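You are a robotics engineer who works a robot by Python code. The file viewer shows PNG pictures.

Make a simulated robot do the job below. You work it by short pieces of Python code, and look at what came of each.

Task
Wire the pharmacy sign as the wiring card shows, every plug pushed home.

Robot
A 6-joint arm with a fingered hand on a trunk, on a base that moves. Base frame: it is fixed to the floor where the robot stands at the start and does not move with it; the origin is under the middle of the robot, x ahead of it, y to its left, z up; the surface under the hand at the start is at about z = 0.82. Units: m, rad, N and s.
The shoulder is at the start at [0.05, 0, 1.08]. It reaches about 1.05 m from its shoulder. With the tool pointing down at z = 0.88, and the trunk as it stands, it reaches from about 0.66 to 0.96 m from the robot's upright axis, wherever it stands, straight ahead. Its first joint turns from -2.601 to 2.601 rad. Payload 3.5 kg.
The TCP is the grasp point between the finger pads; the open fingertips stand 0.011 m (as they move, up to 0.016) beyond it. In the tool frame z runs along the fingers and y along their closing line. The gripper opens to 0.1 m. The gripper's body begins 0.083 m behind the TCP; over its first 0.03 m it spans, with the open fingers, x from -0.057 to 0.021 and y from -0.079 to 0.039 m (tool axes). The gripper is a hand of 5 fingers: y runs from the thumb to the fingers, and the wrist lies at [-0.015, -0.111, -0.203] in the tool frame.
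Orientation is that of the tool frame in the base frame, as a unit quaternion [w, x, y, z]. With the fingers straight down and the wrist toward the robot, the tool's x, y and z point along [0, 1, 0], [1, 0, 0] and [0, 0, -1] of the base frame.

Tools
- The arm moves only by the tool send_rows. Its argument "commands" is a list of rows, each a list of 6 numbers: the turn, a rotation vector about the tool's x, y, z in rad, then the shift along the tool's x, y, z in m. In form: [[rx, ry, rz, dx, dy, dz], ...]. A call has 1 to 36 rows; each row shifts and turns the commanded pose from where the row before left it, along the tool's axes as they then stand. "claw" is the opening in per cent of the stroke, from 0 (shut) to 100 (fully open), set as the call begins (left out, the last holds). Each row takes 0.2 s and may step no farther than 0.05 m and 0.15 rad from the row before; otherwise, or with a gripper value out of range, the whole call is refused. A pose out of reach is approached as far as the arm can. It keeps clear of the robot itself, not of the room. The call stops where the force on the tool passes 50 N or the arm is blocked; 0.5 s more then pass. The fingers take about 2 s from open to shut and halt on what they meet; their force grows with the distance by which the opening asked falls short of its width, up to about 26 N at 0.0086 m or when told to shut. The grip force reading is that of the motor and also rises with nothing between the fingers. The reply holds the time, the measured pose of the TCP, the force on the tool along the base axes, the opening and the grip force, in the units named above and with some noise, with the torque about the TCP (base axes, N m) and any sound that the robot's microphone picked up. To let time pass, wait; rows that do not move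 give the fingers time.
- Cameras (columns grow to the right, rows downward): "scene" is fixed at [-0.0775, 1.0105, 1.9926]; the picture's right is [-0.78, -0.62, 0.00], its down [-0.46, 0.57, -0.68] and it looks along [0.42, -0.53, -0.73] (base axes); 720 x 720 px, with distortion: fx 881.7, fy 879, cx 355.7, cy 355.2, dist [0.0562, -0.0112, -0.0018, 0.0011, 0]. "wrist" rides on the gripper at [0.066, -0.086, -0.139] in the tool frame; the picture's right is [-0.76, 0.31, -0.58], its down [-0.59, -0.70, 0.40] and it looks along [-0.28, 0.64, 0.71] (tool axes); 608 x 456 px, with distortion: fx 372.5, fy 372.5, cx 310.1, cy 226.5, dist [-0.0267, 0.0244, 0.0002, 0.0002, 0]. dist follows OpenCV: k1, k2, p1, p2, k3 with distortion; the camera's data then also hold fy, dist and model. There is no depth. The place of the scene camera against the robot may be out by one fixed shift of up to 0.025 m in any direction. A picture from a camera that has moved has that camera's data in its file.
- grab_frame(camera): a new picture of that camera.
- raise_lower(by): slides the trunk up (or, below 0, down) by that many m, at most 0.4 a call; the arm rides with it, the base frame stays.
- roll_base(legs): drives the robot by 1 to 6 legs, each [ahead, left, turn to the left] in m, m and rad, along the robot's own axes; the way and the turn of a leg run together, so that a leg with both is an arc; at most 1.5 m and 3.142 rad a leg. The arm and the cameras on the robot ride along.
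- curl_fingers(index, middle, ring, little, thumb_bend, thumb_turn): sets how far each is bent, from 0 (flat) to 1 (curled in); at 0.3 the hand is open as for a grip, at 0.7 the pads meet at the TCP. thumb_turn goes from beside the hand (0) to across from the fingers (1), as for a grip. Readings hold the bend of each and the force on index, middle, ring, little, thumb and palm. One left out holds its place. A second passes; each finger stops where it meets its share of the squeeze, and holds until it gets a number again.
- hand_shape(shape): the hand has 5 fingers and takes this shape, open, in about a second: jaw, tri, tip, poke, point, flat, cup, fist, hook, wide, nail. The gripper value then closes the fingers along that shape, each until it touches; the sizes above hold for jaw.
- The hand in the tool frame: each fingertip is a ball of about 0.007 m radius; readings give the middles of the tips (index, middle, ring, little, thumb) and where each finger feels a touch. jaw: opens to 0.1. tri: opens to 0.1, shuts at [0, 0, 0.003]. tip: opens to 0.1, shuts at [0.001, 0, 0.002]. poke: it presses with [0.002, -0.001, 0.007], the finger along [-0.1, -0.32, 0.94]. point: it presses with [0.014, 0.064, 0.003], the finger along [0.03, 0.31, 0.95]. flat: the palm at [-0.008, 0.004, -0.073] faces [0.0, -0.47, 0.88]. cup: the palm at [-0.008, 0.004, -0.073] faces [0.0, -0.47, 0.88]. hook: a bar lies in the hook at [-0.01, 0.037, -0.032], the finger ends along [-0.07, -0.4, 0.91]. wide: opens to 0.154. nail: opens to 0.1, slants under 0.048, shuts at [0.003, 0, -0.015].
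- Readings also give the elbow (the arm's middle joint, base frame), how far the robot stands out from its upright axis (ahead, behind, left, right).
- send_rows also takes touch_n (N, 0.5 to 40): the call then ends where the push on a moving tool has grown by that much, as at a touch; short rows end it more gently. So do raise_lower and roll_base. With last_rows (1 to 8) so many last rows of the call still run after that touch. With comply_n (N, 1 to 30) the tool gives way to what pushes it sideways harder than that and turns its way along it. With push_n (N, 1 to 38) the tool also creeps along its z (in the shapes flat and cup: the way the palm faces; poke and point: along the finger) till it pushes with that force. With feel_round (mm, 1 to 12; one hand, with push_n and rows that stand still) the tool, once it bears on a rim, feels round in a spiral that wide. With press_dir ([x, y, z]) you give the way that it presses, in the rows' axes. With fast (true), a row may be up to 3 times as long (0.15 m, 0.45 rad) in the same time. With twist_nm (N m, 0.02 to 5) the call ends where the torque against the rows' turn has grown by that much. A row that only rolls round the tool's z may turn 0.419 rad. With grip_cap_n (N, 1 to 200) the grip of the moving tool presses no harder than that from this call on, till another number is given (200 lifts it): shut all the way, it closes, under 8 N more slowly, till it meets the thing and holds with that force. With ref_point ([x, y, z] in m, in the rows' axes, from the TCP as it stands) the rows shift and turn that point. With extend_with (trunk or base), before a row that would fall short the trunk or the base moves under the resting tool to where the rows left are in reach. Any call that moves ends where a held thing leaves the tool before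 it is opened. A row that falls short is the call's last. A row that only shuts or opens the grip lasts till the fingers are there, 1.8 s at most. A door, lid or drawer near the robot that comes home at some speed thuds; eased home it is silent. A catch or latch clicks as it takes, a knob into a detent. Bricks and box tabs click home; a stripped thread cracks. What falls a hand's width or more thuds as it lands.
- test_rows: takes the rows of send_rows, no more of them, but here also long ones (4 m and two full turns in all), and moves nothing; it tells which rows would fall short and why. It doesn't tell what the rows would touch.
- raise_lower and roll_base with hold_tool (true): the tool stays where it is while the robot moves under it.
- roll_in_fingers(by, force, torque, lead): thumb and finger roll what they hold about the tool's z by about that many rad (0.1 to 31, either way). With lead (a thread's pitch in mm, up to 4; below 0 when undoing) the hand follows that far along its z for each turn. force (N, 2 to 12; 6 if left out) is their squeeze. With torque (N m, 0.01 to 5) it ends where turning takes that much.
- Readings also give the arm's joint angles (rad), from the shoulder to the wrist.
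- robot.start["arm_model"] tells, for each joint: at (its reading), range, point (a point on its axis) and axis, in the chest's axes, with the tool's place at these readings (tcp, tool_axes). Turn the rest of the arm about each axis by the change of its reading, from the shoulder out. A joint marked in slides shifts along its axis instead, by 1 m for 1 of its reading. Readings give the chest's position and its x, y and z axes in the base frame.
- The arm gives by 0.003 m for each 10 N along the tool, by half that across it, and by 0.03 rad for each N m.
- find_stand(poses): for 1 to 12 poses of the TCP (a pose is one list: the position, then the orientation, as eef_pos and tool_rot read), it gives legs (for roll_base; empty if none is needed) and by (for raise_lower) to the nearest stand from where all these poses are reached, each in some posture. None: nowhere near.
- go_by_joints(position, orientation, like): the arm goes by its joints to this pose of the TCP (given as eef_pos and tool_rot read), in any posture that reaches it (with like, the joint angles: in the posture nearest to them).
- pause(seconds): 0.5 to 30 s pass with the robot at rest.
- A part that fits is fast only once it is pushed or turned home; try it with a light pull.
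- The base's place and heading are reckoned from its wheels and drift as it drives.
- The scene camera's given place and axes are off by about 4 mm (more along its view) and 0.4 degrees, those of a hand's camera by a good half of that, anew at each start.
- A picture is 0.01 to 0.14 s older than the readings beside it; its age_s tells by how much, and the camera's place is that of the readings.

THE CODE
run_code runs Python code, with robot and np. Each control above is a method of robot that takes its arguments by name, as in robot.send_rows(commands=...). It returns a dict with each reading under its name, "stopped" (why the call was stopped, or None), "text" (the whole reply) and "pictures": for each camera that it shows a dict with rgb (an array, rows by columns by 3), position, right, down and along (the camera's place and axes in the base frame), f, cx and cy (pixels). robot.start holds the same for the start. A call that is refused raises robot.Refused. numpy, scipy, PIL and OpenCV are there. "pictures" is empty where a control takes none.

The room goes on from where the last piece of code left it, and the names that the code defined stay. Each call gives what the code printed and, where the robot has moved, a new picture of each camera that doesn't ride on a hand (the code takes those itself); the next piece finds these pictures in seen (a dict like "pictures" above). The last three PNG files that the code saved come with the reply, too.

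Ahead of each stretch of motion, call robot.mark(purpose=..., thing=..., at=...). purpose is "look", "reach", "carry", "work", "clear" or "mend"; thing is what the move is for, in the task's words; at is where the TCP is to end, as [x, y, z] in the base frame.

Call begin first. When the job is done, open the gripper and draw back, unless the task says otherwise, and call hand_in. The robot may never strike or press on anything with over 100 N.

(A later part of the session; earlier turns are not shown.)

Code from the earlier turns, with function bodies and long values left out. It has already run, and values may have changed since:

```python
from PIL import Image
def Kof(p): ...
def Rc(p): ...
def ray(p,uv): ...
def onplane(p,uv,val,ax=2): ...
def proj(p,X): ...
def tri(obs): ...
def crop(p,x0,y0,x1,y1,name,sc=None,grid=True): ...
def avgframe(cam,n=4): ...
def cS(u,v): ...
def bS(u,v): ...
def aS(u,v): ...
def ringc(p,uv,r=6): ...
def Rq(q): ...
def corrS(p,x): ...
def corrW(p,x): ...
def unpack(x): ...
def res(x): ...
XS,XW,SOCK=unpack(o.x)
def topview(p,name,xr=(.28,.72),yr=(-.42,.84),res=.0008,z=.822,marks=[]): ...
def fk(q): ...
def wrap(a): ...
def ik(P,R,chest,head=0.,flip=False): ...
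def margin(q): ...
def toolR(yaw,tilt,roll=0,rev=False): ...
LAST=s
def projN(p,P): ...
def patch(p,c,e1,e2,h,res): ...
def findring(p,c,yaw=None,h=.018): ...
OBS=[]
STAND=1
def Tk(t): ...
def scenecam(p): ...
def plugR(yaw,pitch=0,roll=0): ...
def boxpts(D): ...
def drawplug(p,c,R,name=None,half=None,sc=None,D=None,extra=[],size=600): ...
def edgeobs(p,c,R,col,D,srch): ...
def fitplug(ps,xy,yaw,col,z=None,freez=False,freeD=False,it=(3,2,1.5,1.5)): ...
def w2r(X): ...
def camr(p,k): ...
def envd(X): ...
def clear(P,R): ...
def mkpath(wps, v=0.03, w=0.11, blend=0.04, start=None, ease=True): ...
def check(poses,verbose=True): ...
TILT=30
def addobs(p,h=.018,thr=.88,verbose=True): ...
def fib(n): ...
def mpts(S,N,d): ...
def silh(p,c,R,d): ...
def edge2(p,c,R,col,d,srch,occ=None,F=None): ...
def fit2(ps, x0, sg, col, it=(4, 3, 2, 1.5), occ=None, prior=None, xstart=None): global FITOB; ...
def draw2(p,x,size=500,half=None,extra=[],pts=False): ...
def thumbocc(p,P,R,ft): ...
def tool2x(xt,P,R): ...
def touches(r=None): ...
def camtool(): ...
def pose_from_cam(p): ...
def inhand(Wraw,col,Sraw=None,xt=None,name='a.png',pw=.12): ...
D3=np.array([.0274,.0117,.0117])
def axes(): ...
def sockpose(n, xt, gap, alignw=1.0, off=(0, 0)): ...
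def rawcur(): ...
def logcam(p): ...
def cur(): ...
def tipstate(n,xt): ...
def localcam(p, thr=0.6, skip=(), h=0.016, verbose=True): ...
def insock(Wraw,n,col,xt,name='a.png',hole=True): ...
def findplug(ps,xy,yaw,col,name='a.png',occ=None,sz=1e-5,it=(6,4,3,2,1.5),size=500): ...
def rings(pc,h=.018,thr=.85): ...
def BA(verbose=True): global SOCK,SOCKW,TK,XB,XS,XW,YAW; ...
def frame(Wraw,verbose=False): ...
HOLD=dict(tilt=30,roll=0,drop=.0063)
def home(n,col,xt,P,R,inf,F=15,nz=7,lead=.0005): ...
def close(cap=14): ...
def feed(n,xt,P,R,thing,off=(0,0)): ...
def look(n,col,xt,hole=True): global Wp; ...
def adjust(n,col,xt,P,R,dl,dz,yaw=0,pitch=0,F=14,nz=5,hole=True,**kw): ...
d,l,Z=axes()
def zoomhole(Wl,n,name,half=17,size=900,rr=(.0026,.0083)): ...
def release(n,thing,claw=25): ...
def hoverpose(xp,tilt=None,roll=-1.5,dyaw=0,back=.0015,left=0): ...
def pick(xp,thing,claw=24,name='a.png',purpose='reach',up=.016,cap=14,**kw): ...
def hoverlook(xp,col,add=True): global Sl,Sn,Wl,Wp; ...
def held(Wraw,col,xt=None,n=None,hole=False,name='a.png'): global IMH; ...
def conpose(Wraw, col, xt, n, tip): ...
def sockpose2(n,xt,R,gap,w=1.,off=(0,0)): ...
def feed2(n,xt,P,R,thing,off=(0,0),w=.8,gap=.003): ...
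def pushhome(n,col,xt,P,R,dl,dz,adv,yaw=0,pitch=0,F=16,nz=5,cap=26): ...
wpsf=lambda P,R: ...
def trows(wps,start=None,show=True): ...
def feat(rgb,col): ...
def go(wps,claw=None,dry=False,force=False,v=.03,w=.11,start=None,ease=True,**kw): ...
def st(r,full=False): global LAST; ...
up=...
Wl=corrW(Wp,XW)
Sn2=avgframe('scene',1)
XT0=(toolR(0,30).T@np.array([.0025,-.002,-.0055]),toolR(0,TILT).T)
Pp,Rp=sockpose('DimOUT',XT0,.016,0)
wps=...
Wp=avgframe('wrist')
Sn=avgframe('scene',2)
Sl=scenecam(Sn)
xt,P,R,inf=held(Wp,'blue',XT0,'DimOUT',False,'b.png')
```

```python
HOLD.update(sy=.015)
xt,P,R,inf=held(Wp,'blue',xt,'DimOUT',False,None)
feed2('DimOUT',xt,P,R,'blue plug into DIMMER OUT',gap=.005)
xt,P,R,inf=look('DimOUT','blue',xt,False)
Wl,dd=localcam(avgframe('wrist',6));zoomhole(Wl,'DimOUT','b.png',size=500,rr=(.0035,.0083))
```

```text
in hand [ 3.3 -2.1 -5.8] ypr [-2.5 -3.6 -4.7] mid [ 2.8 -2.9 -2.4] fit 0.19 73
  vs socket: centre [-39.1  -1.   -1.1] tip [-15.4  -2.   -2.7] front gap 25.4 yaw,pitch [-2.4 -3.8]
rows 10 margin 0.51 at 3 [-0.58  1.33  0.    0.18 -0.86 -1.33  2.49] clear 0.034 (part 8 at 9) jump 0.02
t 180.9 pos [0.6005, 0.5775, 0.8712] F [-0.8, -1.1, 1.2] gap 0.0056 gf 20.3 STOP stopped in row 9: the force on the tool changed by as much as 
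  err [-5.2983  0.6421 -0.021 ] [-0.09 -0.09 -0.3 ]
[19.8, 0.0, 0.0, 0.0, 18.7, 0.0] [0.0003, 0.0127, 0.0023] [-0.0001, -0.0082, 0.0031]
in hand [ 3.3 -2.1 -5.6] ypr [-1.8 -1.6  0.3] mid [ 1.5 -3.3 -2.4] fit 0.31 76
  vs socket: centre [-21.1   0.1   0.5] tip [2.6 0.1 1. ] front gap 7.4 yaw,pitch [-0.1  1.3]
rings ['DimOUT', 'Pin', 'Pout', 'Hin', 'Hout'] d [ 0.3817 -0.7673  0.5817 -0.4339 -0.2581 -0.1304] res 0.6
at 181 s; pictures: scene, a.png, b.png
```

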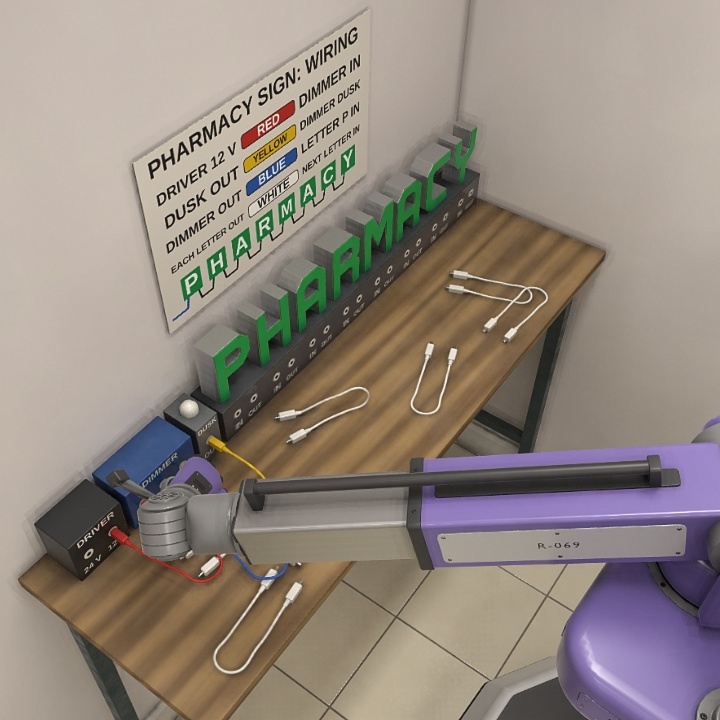

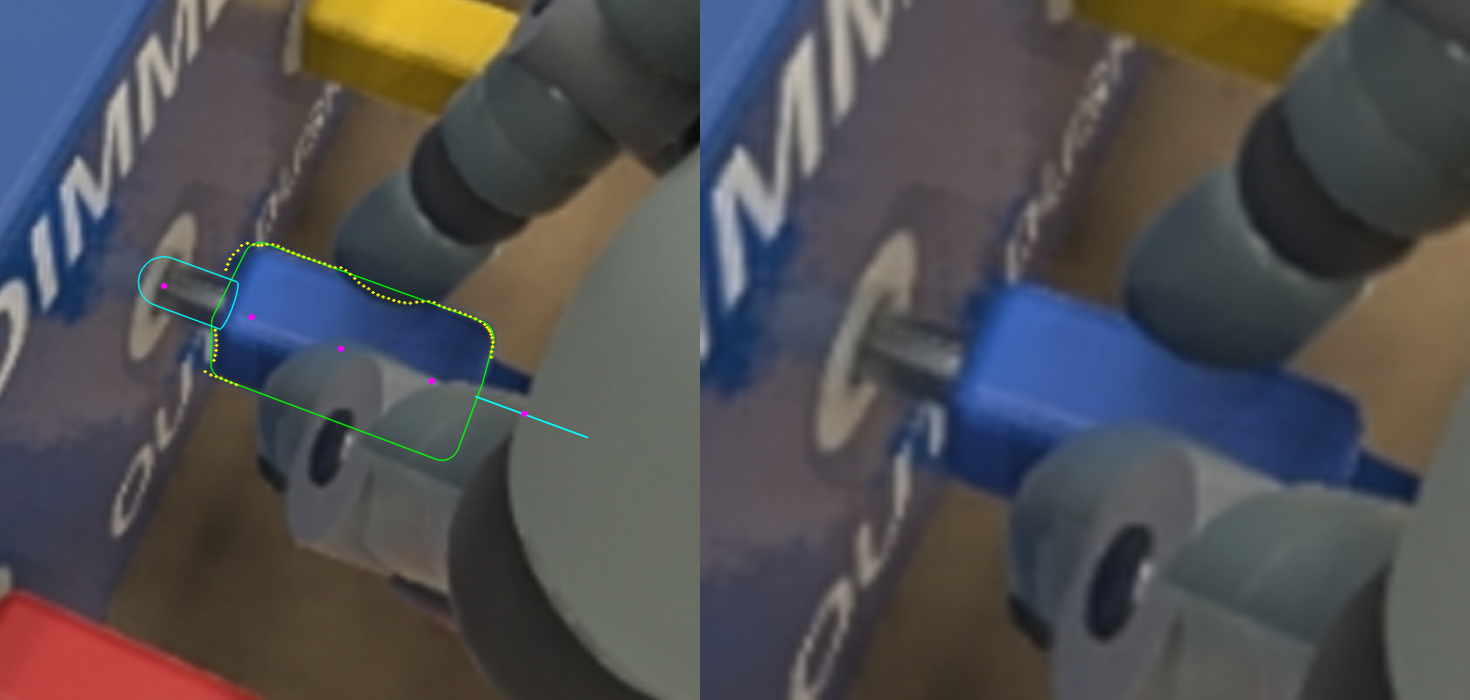

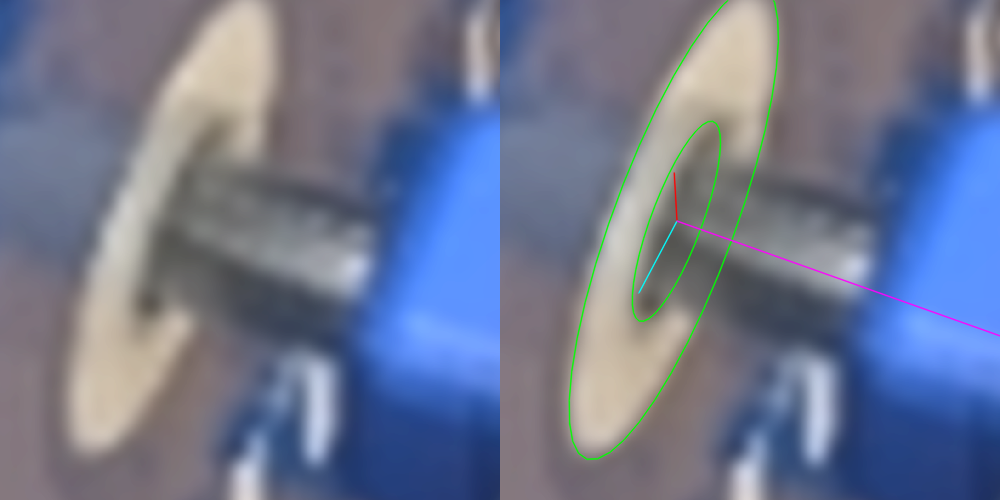

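```python
snap,xt,P,R,inf=pushhome('DimOUT','blue',xt,P,R,0,-.0028,.008,F=17,nz=6)
```

```text
t 183.6 pos [0.6066, 0.5778, 0.8703] F [-13.9, -3.3, 3.8] gap 0.0055 gf 26.3 
    mean force: [-15.73, -3.61, 4.89]
12 [26.9, 0.0, 0.0, 0.0, 26.1, 0.0] [0.0003, 0.0127, 0.0023] [-0.0046, -0.0064, 0.0015]
in hand [-1.9 -3.1 -5.3] ypr [ 1.7 -7.  -7.6] mid [-0.6 -3.9 -3.3] fit 0.18 56
  vs socket: centre [-18.5  -1.6   1.5] tip [ 5.1 -0.3 -0.2] front gap 4.8 yaw,pitch [ 3.  -4.1]
at 184 s; pictures: scene, a.png
```

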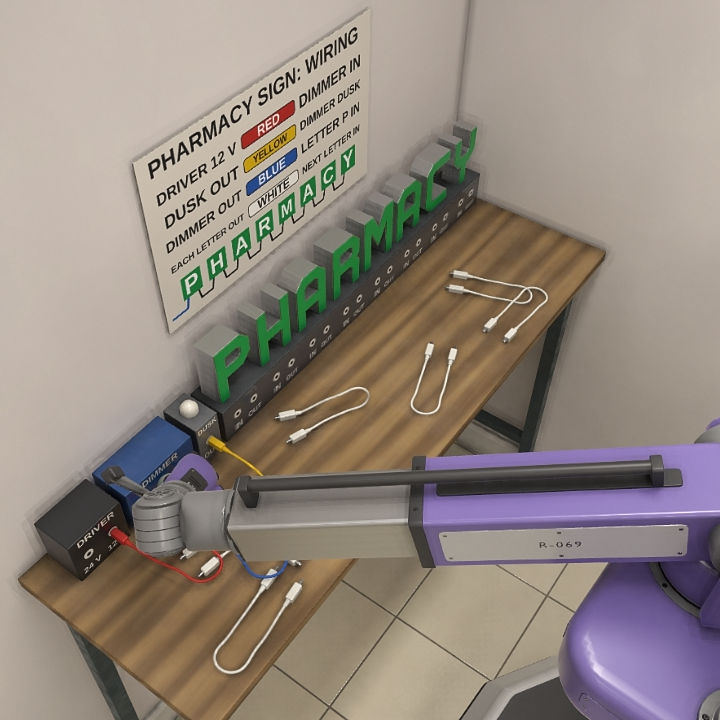

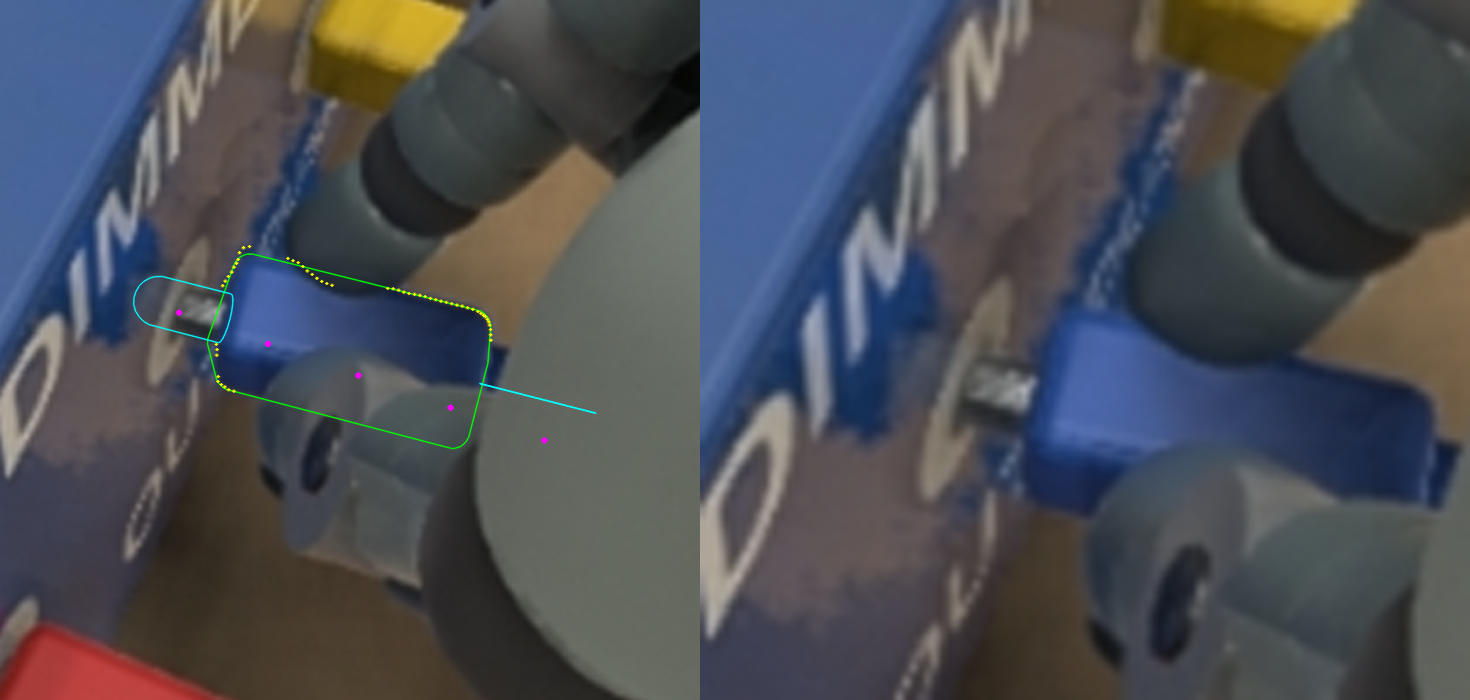

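```python
snap,xt,P,R,inf=adjust('DimOUT','blue',xt,P,R,0,0,yaw=-6,pitch=6,F=14,nz=5)
```

```text
t 185.9 pos [0.6078, 0.5786, 0.8719] F [-13.3, -1.0, 2.8] gap 0.0049 gf 25.5 
    mean force: [-14.26, -1.75, 3.73]
[26.0, 0.0, 0.0, 0.0, 26.3, 0.0] [0.0003, 0.0127, 0.0023] [-0.0062, -0.0059, 0.0014]
in hand [-3.  -3.3 -5.3] ypr [  6.9 -11.3   1. ] mid [-0.8 -4.6 -2.5] fit 0.25 59
  vs socket: centre [-18.6  -1.1   0.9] tip [ 5.1 -0.  -0.2] front gap 4.9 yaw,pitch [ 2.5 -2.6]
at 186 s; pictures: scene, a.png
```

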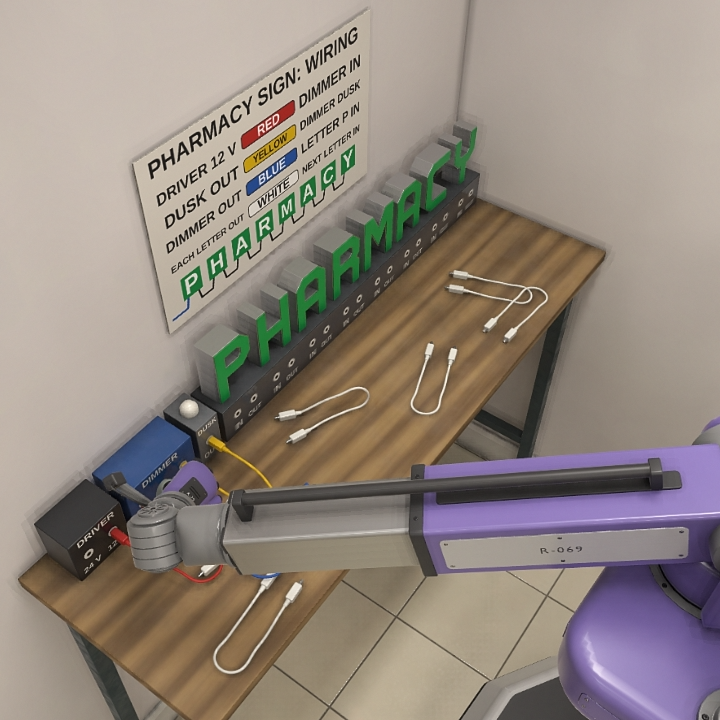

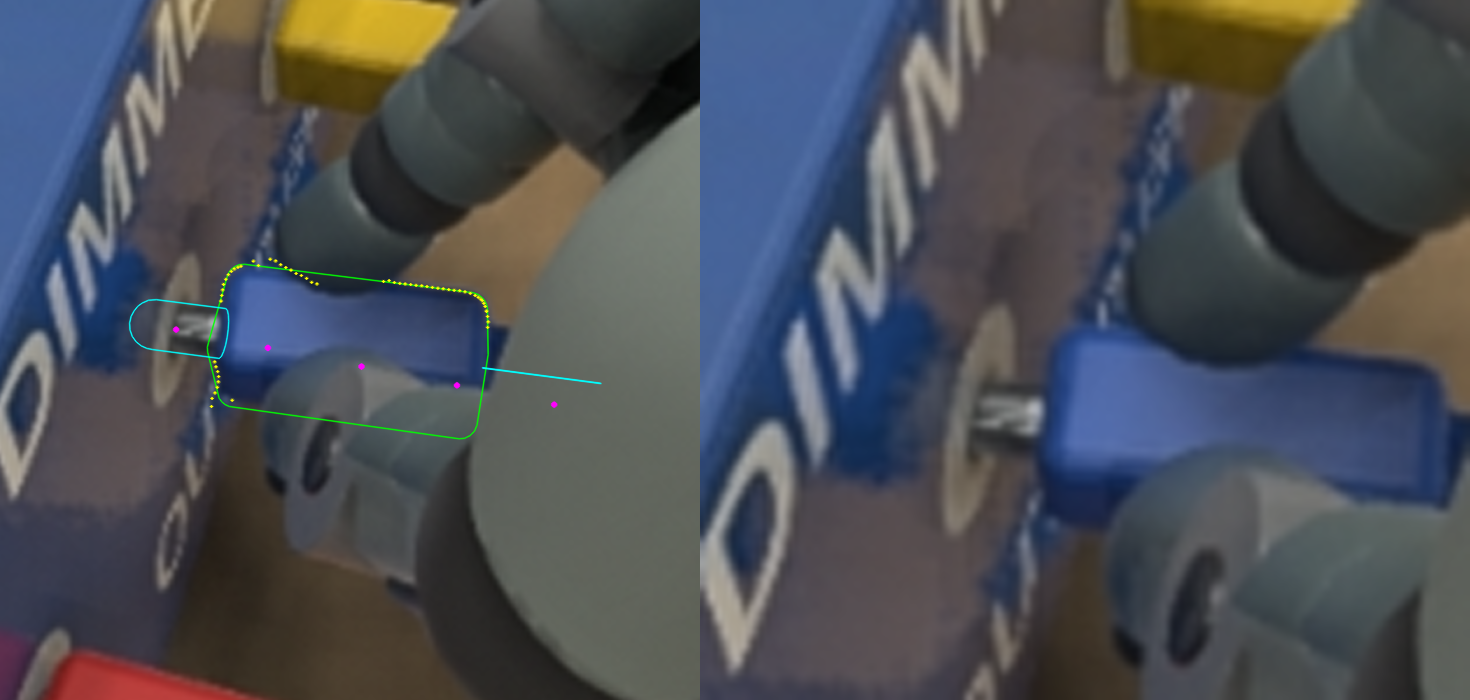

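```python
robot.mark(purpose='mend',thing='blue plug bound in DIMMER OUT',at=(P-d*.003).tolist())
v=-d*.0055+l*.0012-Z*.0000
st(robot.send_rows(commands=[[0,0,0,*(R.T@v/3)]]*3+[[0]*6]*2,grip_cap_n=12));print(LAST['finger forces'],LAST['fingertips'][0],LAST['fingertips'][4])
xt,P,R,inf=look('DimOUT','blue',xt,True)
```

```text
t 187.0 pos [0.6062, 0.5799, 0.8703] F [-5.3, 0.3, 3.1] gap 0.0071 gf 12.4 
    mean force: [-5.56, -0.9, 2.99]
[13.2, 0.1, 0.0, 0.0, 12.4, 0.0] [0.0008, 0.0138, 0.0032] [-0.003, -0.0069, 0.0024]
in hand [-1.3 -3.4 -5.3] ypr [ 2.  -9.5 -2.6] mid [-0.1 -3.8 -3.2] fit 0.22 69
  vs socket: centre [-18.7   0.5   0.1] tip [ 5.  -0.3 -0.1] front gap 5.0 yaw,pitch [-2.  -0.6]
at 187 s; pictures: scene, a.png
```

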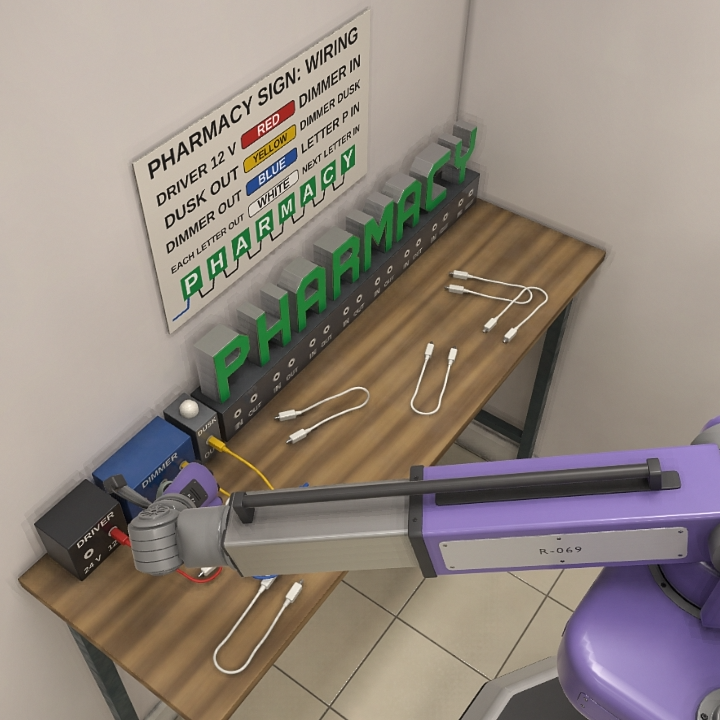

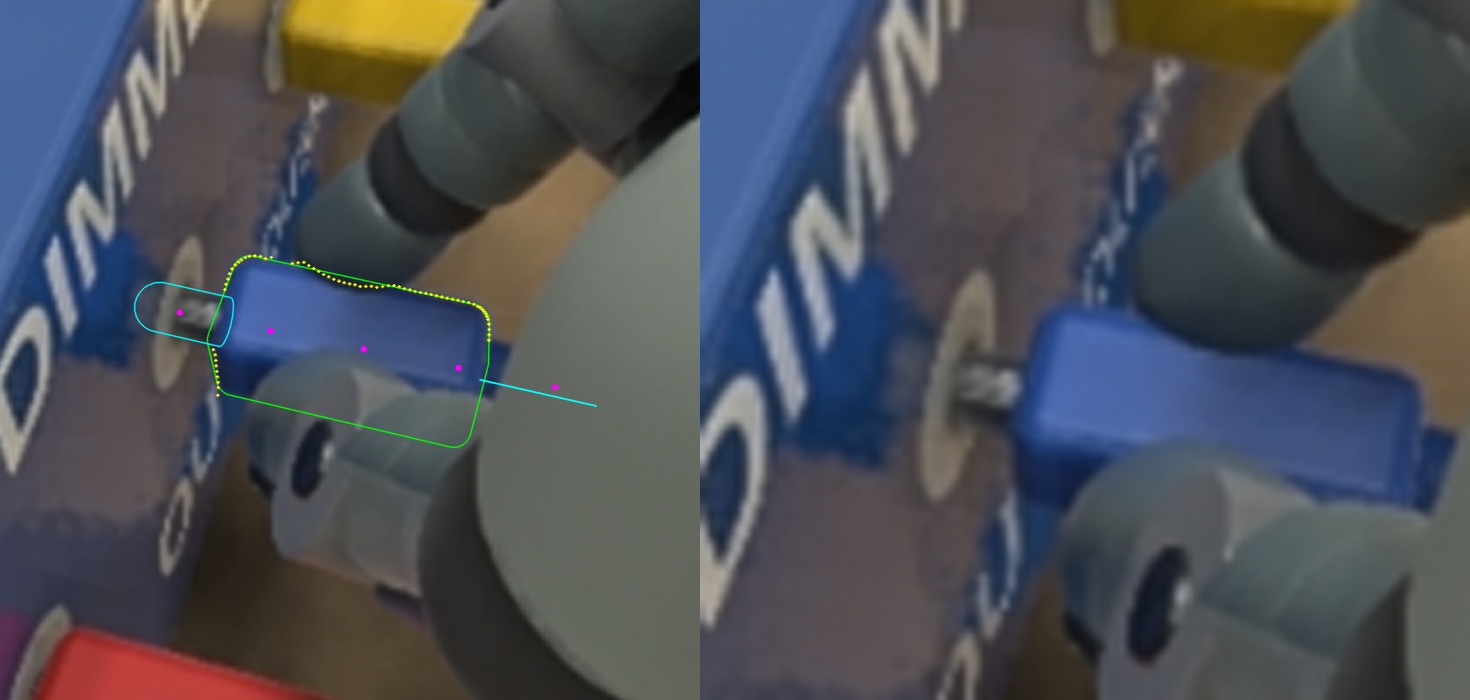

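```python
robot.mark(purpose='work',thing='blue plug into DIMMER OUT',at=(P+d*.005).tolist())
snap,xt,P,R,inf=adjust('DimOUT','blue',xt,P,R,.0006,0,F=17,nz=9,grip_cap_n=20)
```

```text
t 189.3 pos [0.6105, 0.581, 0.8708] F [-13.1, -0.6, 3.8] gap 0.007 gf 20.1 
    mean force: [-12.09, -1.79, 2.98] | heard: snap
[19.7, 0.1, 0.0, 0.0, 20.0, 0.0] [0.0008, 0.0138, 0.0032] [-0.0045, -0.0057, 0.0019]
in hand [-2.9 -4.1 -5.2] ypr [  1.4 -13.5  -4. ] mid [-0.9 -4.9 -3.1] fit 0.22 71
  vs socket: centre [-13.4   0.8   1. ] tip [10.2 -0.4 -0.9] front gap -0.2 yaw,pitch [-2.8 -4.6]
at 189 s; pictures: scene, a.png
```

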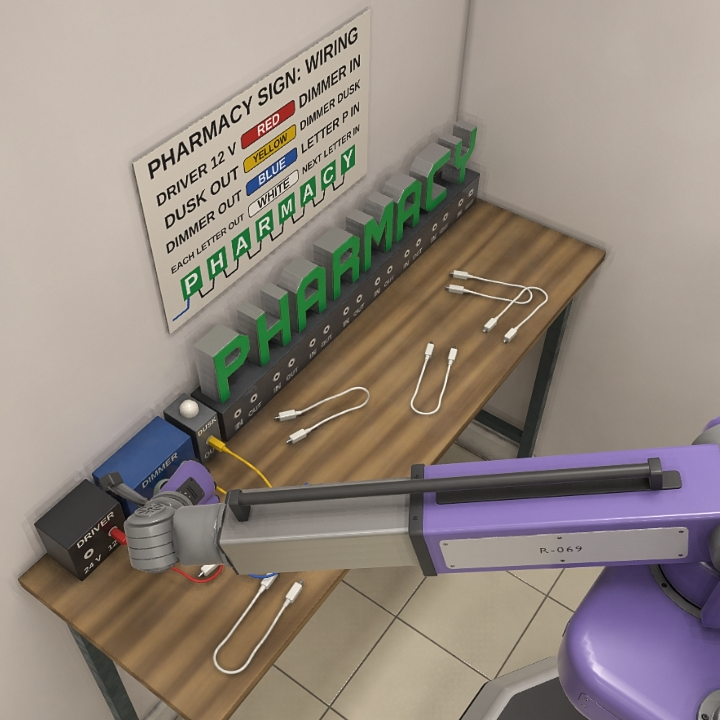

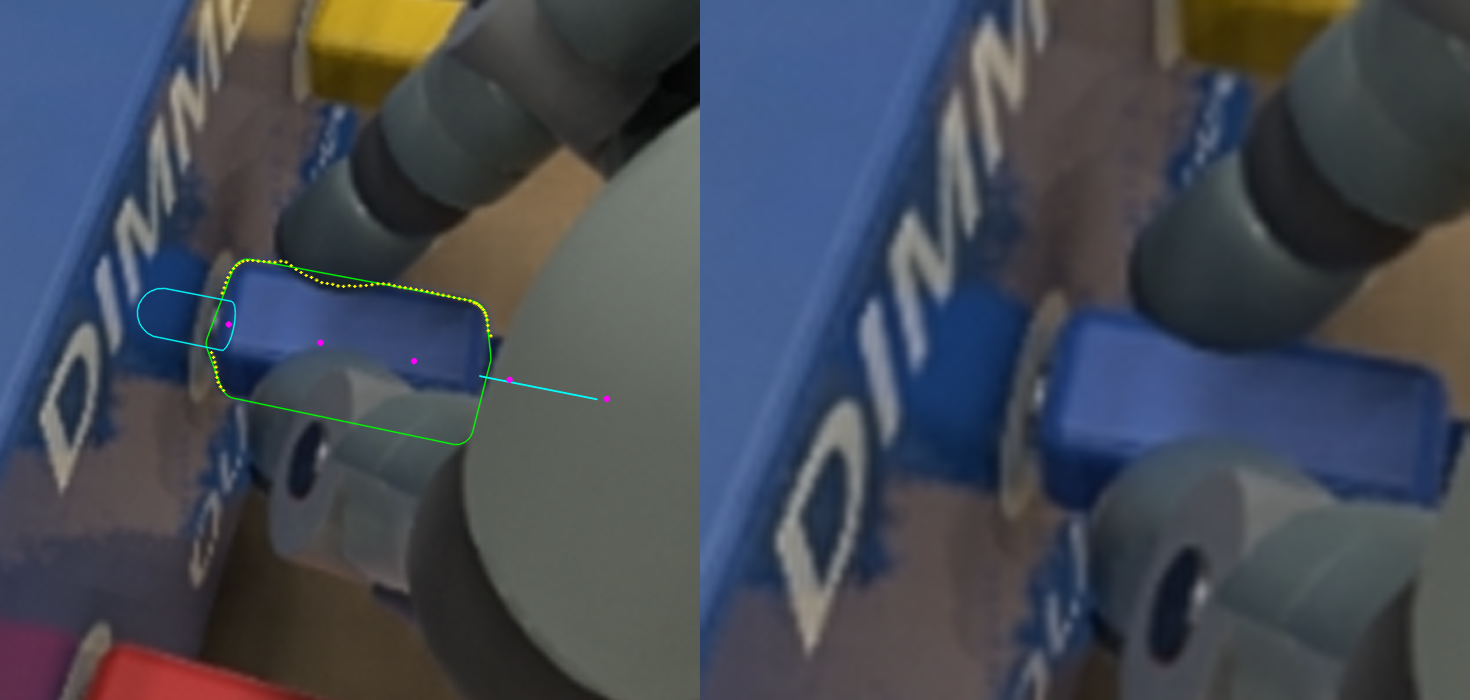

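```python
snap,xt,P,R,inf=adjust('DimOUT','blue',xt,P,R,0,0,F=17,nz=3)
```

```text
t 190.2 pos [0.6111, 0.5805, 0.8723] F [-15.5, 0.3, 4.2] gap 0.0071 gf 19.9 
    mean force: [-13.94, -0.93, 4.43]
[19.8, 0.0, 0.0, 0.1, 20.2, 0.1] [0.0008, 0.0138, 0.0032] [-0.0045, -0.0057, 0.0019]
in hand [-3.3 -3.9 -4.8] ypr [  1.9 -15.1  -2.7] mid [-0.2 -4.6 -3.1] fit 0.21 69
  vs socket: centre [-14.4   0.3   1.6] tip [ 9.2 -0.8 -1. ] front gap 0.8 yaw,pitch [-2.5 -6.2]
at 190 s; pictures: scene, a.png
```

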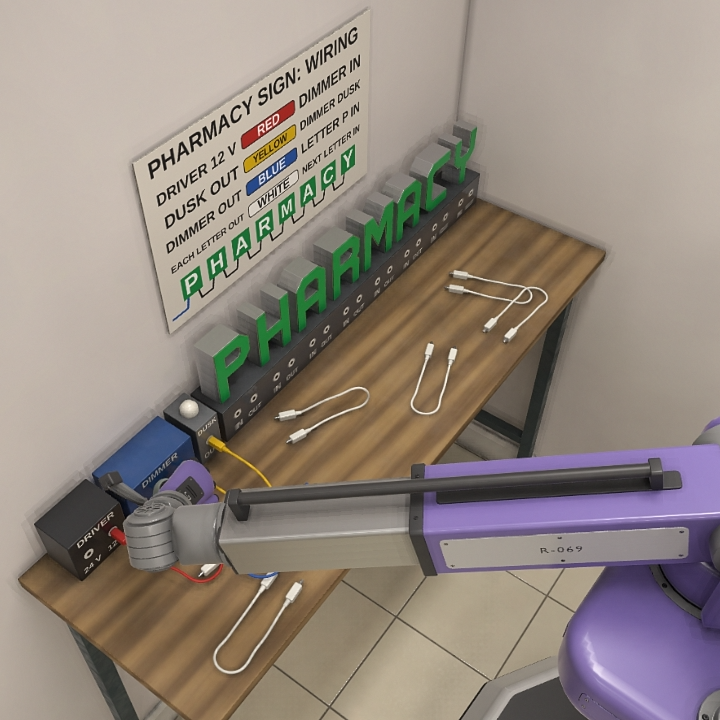

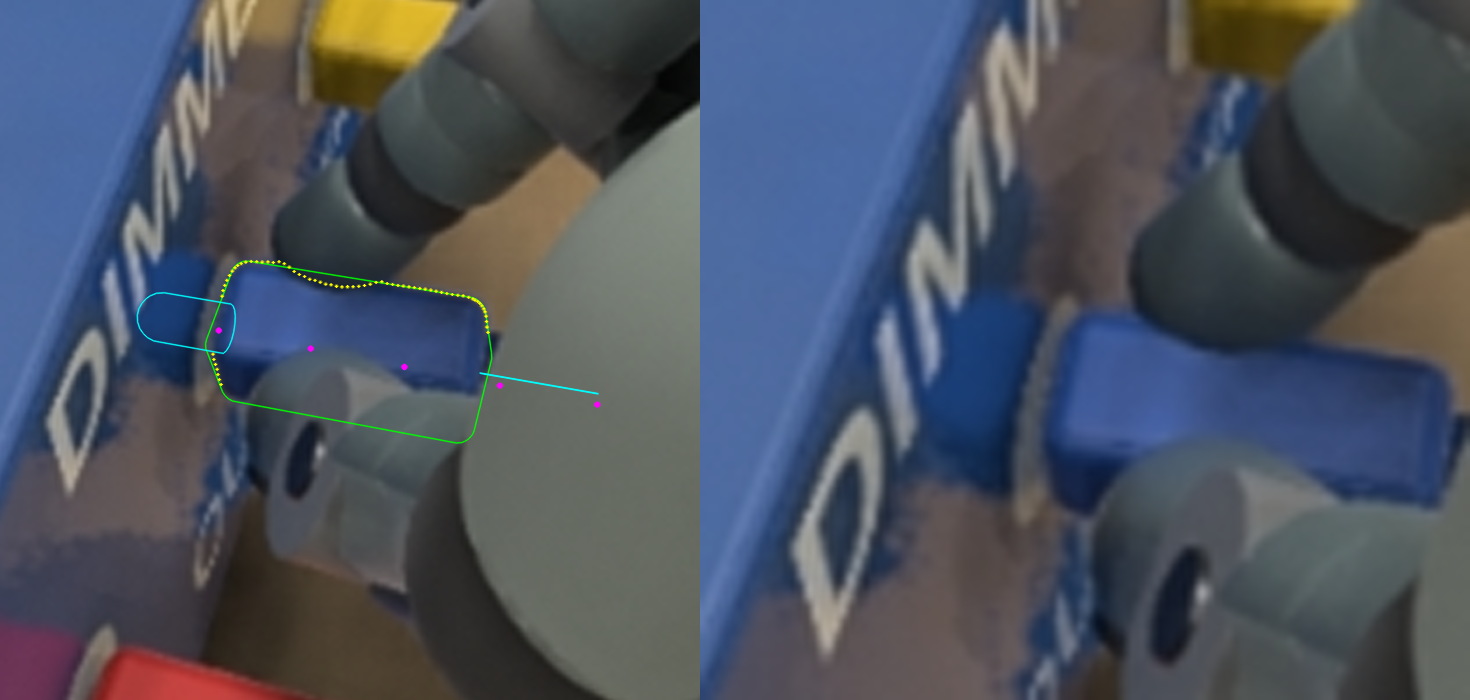

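```python
Sl=scenecam(Sn);c=onplane(Sl,(305,486),.828);print(c)
P,R=release('DimOUT','blue plug in DIMMER OUT')
xg=np.r_[c[0]-.008,c[1]+.014,.8258,np.radians(-50),0,0,D3]
Pt,Rg,Ph=hoverpose(xg);Ph=Ph+Rg@[0,0,-.025]
robot.mark(purpose='reach',thing='blue cable, second plug',at=Pt.tolist())
go([(P+[-.02,0,.045],R,.02),((P+Ph)/2+[0,0,.05],toolR(-25,30)),(Ph,Rg,.02)],claw=24)
Wp=avgframe('wrist');Sn=avgframe('scene',2);Wl=corrW(Wp,XW);Sl=scenecam(Sn);Image.fromarray(Wp['rgb']).resize((1216,912),Image.BICUBIC).save('c.png');topview(Wl,'b.png',xr=(.38,.64),yr=(.26,.52),res=.0003,z=.828);
```

```text
[0.4705 0.4303 0.828 ]
t 191.5 pos [0.612, 0.5801, 0.8688] F [-0.7, -2.2, 0.9] gap 0.0252 gf 0.0 
    mean force: [-0.53, -0.32, 0.63]
[0.0001, 0.0232, 0.0039] [-0.0017, -0.0193, 0.003] [0.0, 0.0, 0.1, 0.0, 1.1, 0.0]
rows 15 margin -0.10 at 14 [-0.54  1.35  0.    0.15 -0.56 -1.97  3.1 ] clear 0.029 (part 8 at 0) jump 0.09
TEST(step 1): would fall short: row 13, 14 (row 13: joint 6 at its end (1 is at the shoulder); short by 0.01 m and 0.052 rad; another posture of the arm reaches the last pose; with extend_with the robot looks for a place from which the rows are in reach)
Traceback (most recent call last):
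  File "code72", line 6, in <module>
    go([(P+[-.02,0,.045],R,.02),((P+Ph)/2+[0,0,.05],toolR(-25,30)),(Ph,Rg,.02)],claw=24)
    ~~^^^^^^^^^^^^^^^^^^^^^^^^^^^^^^^^^^^^^^^^^^^^^^^^^^^^^^^^^^^^^^^^^^^^^^^^^^^^^^^^^^
  File "code62", line 12, in go
    if not(ok or force):raise Exception('path check failed')
                        ^^^^^^^^^^^^^^^^^^^^^^^^^^^^^^^^^^^^
Exception: path check failed
at 192 s; pictures: scene
```

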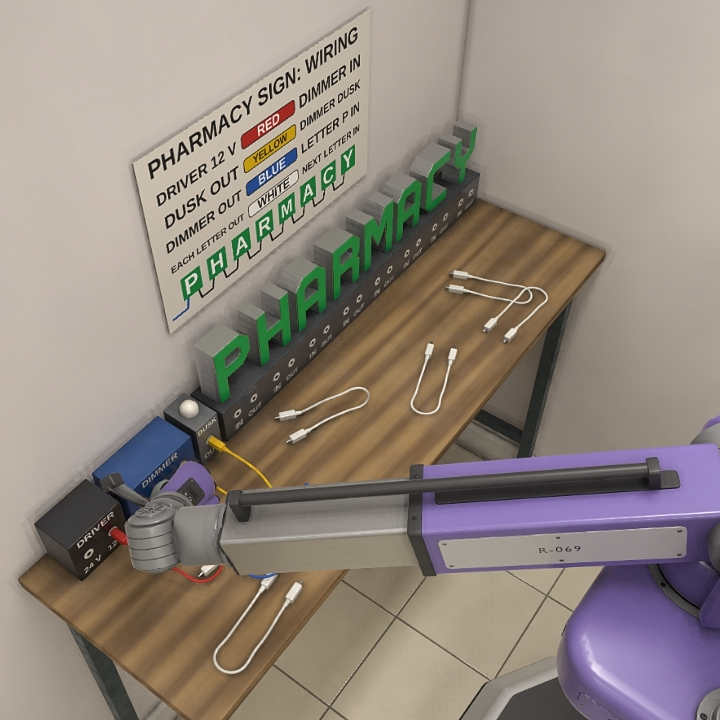

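```python
for i,ob in enumerate(OBS):print(i,ob['p']['position'],ob['p']['along'],list(ob['uv']))
pb=[ob['p'] for ob in OBS if ob['p']['along'][1]>.3]
for p in pb:
    c=corrW(p,XW)
    for uv in[(0,0),(22,72),(0,60),(0,150),(0,280),(12,10),(45,9),(155,8),(195,8)]:print(uv,onplane(c,uv,0))
    crop(p,0,0,240,300,'a.png',4)
Sl=scenecam(Sn)
for uv in[(0,719),(60,719),(130,719),(230,719),(470,719),(0,600)]:print(uv,onplane(Sl,uv,0))
```

```text
0 [ 0.3502 -0.1929  1.3552] [ 0.6404 -0.2842 -0.7135] ['Min', 'Mout', 'A2in', 'A2out', 'Cin', 'Cout', 'Yin', 'Yout']
1 [0.2233 0.1326 1.4644] [ 0.6424 -0.2847 -0.7116] ['Pin', 'Pout', 'Hin', 'Hout', 'A1in', 'A1out', 'Rin', 'Rout', 'Min', 'Mout', 'A2in', 'A2out', 'Cin', 'Cout']
2 [ 0.4442 -0.2005  1.0235] [ 0.5077 -0.4041 -0.7609] ['Cin', 'Cout', 'Yin', 'Yout']
3 [0.5614 0.7056 1.024 ] [ 0.1376 -0.6403 -0.7557] ['D12', 'DimIN', 'DimOUT', 'DimDUSK']
4 [0.3884 0.7168 1.0179] [ 0.6516 -0.0501 -0.7569] ['D24', 'D12', 'DimOUT', 'DimDUSK']
5 [0.5601 0.7656 1.0208] [ 0.1305 -0.6409 -0.7565] ['D24', 'D12', 'DimOUT']
6 [0.5472 0.6184 1.0428] [ 0.1354 -0.6364 -0.7594] ['DimOUT', 'DimDUSK', 'DuskOUT', 'Pin', 'Pout']
7 [0.5654 0.6205 1.0233] [ 0.1303 -0.6399 -0.7574] ['DimOUT', 'DimDUSK', 'DuskOUT', 'Pin']
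8 [0.5696 0.4972 1.015 ] [-0.2397 -0.623  -0.7446] ['Pin', 'Pout', 'Hin', 'Hout']
9 [0.5644 0.5616 1.0226] [ 0.1316 -0.6376 -0.759 ] ['DuskOUT', 'Pin', 'Pout', 'Hin']
10 [0.4412 0.1928 1.0275] [ 0.3409  0.5779 -0.7415] ['Pin']
11 [0.5658 0.6619 1.023 ] [ 0.1349 -0.6374 -0.7586] ['DimOUT']
(0, 0) [-0.2562  3.2414  0.    ]
(22, 72) [-0.0874  2.3149  0.    ]
(0, 60) [-0.1871  2.4478  0.    ]
(0, 150) [-0.118   1.6912  0.    ]
(0, 280) [-0.0571  1.0478  0.    ]
(12, 10) [-0.1852  3.089   0.    ]
(45, 9) [-0.0192  3.1136  0.    ]
(155, 8) [0.6246 3.1445 0.    ]
(195, 8) [0.8927 3.1463 0.    ]
(0, 719) [0.9874 0.8937 0.    ]
(60, 719) [0.885  0.8145 0.    ]
(130, 719) [0.7651 0.7213 0.    ]
(230, 719) [ 0.5933  0.587  -0.    ]
(470, 719) [0.1815 0.2602 0.    ]
(0, 600) [1.2225 0.7229 0.    ]
at 192 s; pictures: a.png
```

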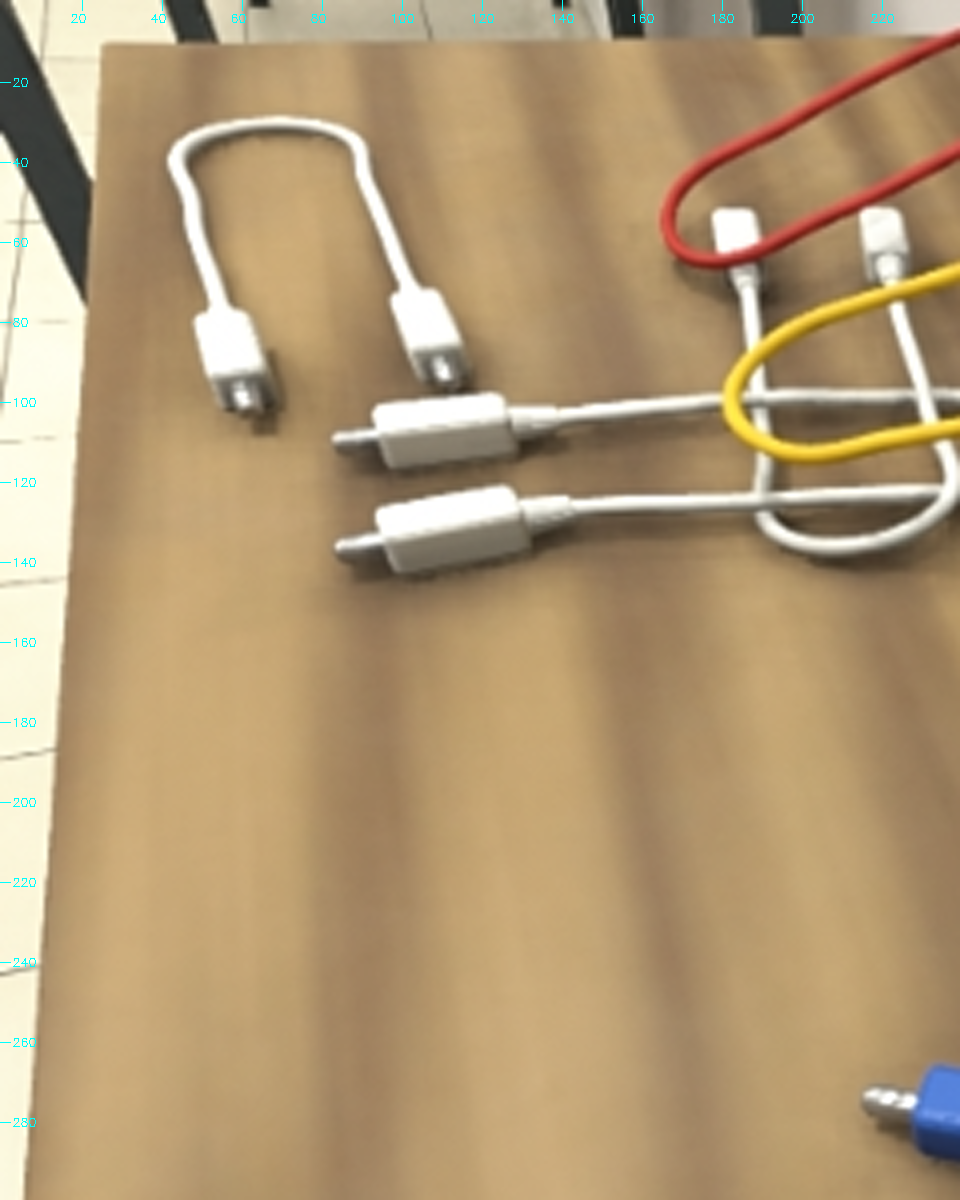

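```python
def qat(xy,yaw,ch,z=.8325,tilt=30):
    q=ik([*xy,z],toolR(yaw,tilt),np.array(ch));return q.round(2),round(margin(q),2)
for ch in[(-.11,.72,1.187),(-.10,.78,1.187),(-.09,.82,1.187)]:
    print(ch)
    for n,xy,yw,z in[('twin',(.465,.44),-70,.8325),('A1',(.41,.583),-83,.8325),('A1',(.41,.583),-70,.8325),('A1hov',(.40,.61),-70,.865),('A2',(.368,.578),-70,.8325),('D',(.545,.36),70,.8325),('Pin',(.58,.41),2,.87),('A1in',(.622,.215),2,.87),('Rin',(.626,.117),2,.87),('tw',(.53,.14),-40,.8325),('hi',(.56,.2),0,1.21)]:print('  ',n,yw,*qat(xy,yw,ch,z))
```

```text
(-0.11, 0.72, 1.187)
   twin -70 [ 0.22  1.27  0.    0.15 -0.73 -1.64  2.83] 0.17
   A1 -83 [ 0.02  1.25  0.    0.12 -0.53 -1.87 -3.1 ] -0.1
   A1 -70 [-0.02  1.24  0.    0.09 -0.62 -1.76  3.04] -0.03
   A1hov -70 [-0.07  1.29  0.    0.07 -0.61 -1.83  3.05] -0.05
   A2 -70 [-0.01  1.21  0.    0.05 -0.63 -1.73  3.05] -0.04
   D 70 [ 0.75  1.28  0.    0.18  0.83 -0.95 -0.61] 0.62
   Pin 2 [ 0.37  1.31  0.    0.1  -0.66 -0.7   1.72] 0.5
   A1in 2 [ 0.61  1.36  0.    0.23 -0.42 -0.62  1.35] 0.53
   Rin 2 [ 0.72  1.38  0.    0.29 -0.3  -0.6   1.17] 0.22
   tw -40 [ 0.63  1.31  0.    0.26 -0.83 -1.02  2.16] 0.38
   hi 0 [ 0.68  1.86  0.    0.2  -0.25 -1.09  1.1 ] 0.55
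(-0.1, 0.78, 1.187)
   twin -70 [ 0.32  1.27  0.    0.16 -0.76 -1.58  2.76] 0.24
   A1 -83 [ 0.12  1.25  0.    0.11 -0.58 -1.82  3.1 ] -0.1
   A1 -70 [ 0.1   1.23  0.    0.08 -0.67 -1.69  2.95] 0.05
   A1hov -70 [ 0.05  1.28  0.    0.06 -0.66 -1.76  2.96] 0.04
   A2 -70 [ 0.12  1.2   0.    0.04 -0.68 -1.66  2.96] 0.05
   D 70 [ 0.83  1.3   0.    0.21  0.83 -1.02 -0.65] 0.6
   Pin 2 [ 0.47  1.32  0.    0.11 -0.58 -0.65  1.58] 0.57
   A1in 2 [ 0.69  1.37  0.    0.25 -0.33 -0.6   1.22] 0.39
   Rin 2 [ 0.78  1.38  0.    0.32 -0.22 -0.59  1.06] 0.05
   tw -40 [ 0.71  1.32  0.    0.28 -0.81 -0.98  2.09] 0.24
   hi 0 [ 0.76  1.84  0.    0.23 -0.19 -1.06  1.02] 0.52
(-0.09, 0.82, 1.187)
   twin -70 [ 0.39  1.28  0.    0.16 -0.78 -1.54  2.72] 0.29
   A1 -83 [ 0.2   1.25  0.    0.11 -0.62 -1.78  3.04] -0.04
   A1 -70 [ 0.18  1.23  0.    0.08 -0.71 -1.64  2.9 ] 0.1
   A1hov -70 [ 0.13  1.28  0.    0.05 -0.69 -1.71  2.9 ] 0.1
   A2 -70 [ 0.2   1.2   0.    0.04 -0.71 -1.61  2.9 ] 0.11
   D 70 [ 0.88  1.31  0.    0.23  0.84 -1.06 -0.68] 0.49
   Pin 2 [ 0.54  1.32  0.    0.12 -0.51 -0.62  1.48] 0.62
   A1in 2 [ 0.74  1.37  0.    0.27 -0.27 -0.59  1.14] 0.3
   Rin 2 [ 0.83  1.39  0.    0.34 -0.16 -0.59  0.98] -0.06
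   tw -40 [ 0.76  1.33  0.    0.3  -0.79 -0.95  2.05] 0.14
   hi 0 [ 0.81  1.84  0.    0.25 -0.15 -1.04  0.96] 0.41
at 192 s; pictures: none, as the robot has not moved
```

```python
P,R=cur();robot.mark(purpose='reach',thing='blue cable, second plug',at=[.462,.445,.8325])
go([(P+[-.02,0,.045],R,.02),([.505,.47,.935],toolR(-25,30),.03)],claw=24)
r=st(robot.roll_base(legs=[[.025,.473,0]],hold_tool=True));print(r['robot x, y, heading'],r['chest position'],r['joint angles'])
STAND+=1
Wp=avgframe('wrist');Sn=avgframe('scene',2);logcam(Wp);addobs(Wp,h=.026,thr=.85)
Wl=corrW(Wp,XW);Sl=scenecam(Sn);Image.fromarray(Wp['rgb']).resize((1216,912),Image.BICUBIC).save('c.png');topview(Sl,'b.png',xr=(.3,.68),yr=(.15,.8),res=.0005,z=.826);
```

```text
rows 10 margin 0.28 at 9 [-0.51  1.43  0.    0.13 -0.75 -1.73  2.69] clear 0.029 (part 8 at 0) jump 0.07
t 193.9 pos [0.5066, 0.4712, 0.9357] F [0.4, -0.3, 0.2] gap 0.023 gf 0.0 
  err [1.6988 0.7405 1.395 ] [ 0.05 -0.5   0.21]
t 203.8 pos [0.5062, 0.4611, 0.9353] F [0.2, 0.1, 0.4] gap 0.023 gf 0.2 
[-0.1028, 0.7854, 0.001] [-0.1007, 0.7883, 1.1889] [0.342, 1.414, 0.0, 0.056, -0.789, -1.11, 2.103]
{'Pin': [-0.4, -7.4], 'Pout': [-0.5, -5.9], 'Hin': [-0.4, -4.5], 'Hout': [-0.4, -3.6], 'A1in': [-0.4, -2.8]}
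BA 68.4 272 XW [-1.6124 -0.2518 -1.107   2.3176  0.4298  0.8029] row [0.6297 0.4102 0.039  0.8653 0.0979 0.04  ] T [ 0.2779 -1.7405 -0.0699] yaw 2.23 d [ 0.2784  2.241   0.1644 -0.6711  0.1279 -0.331 ]
at 204 s; pictures: scene, c.png, b.png
```

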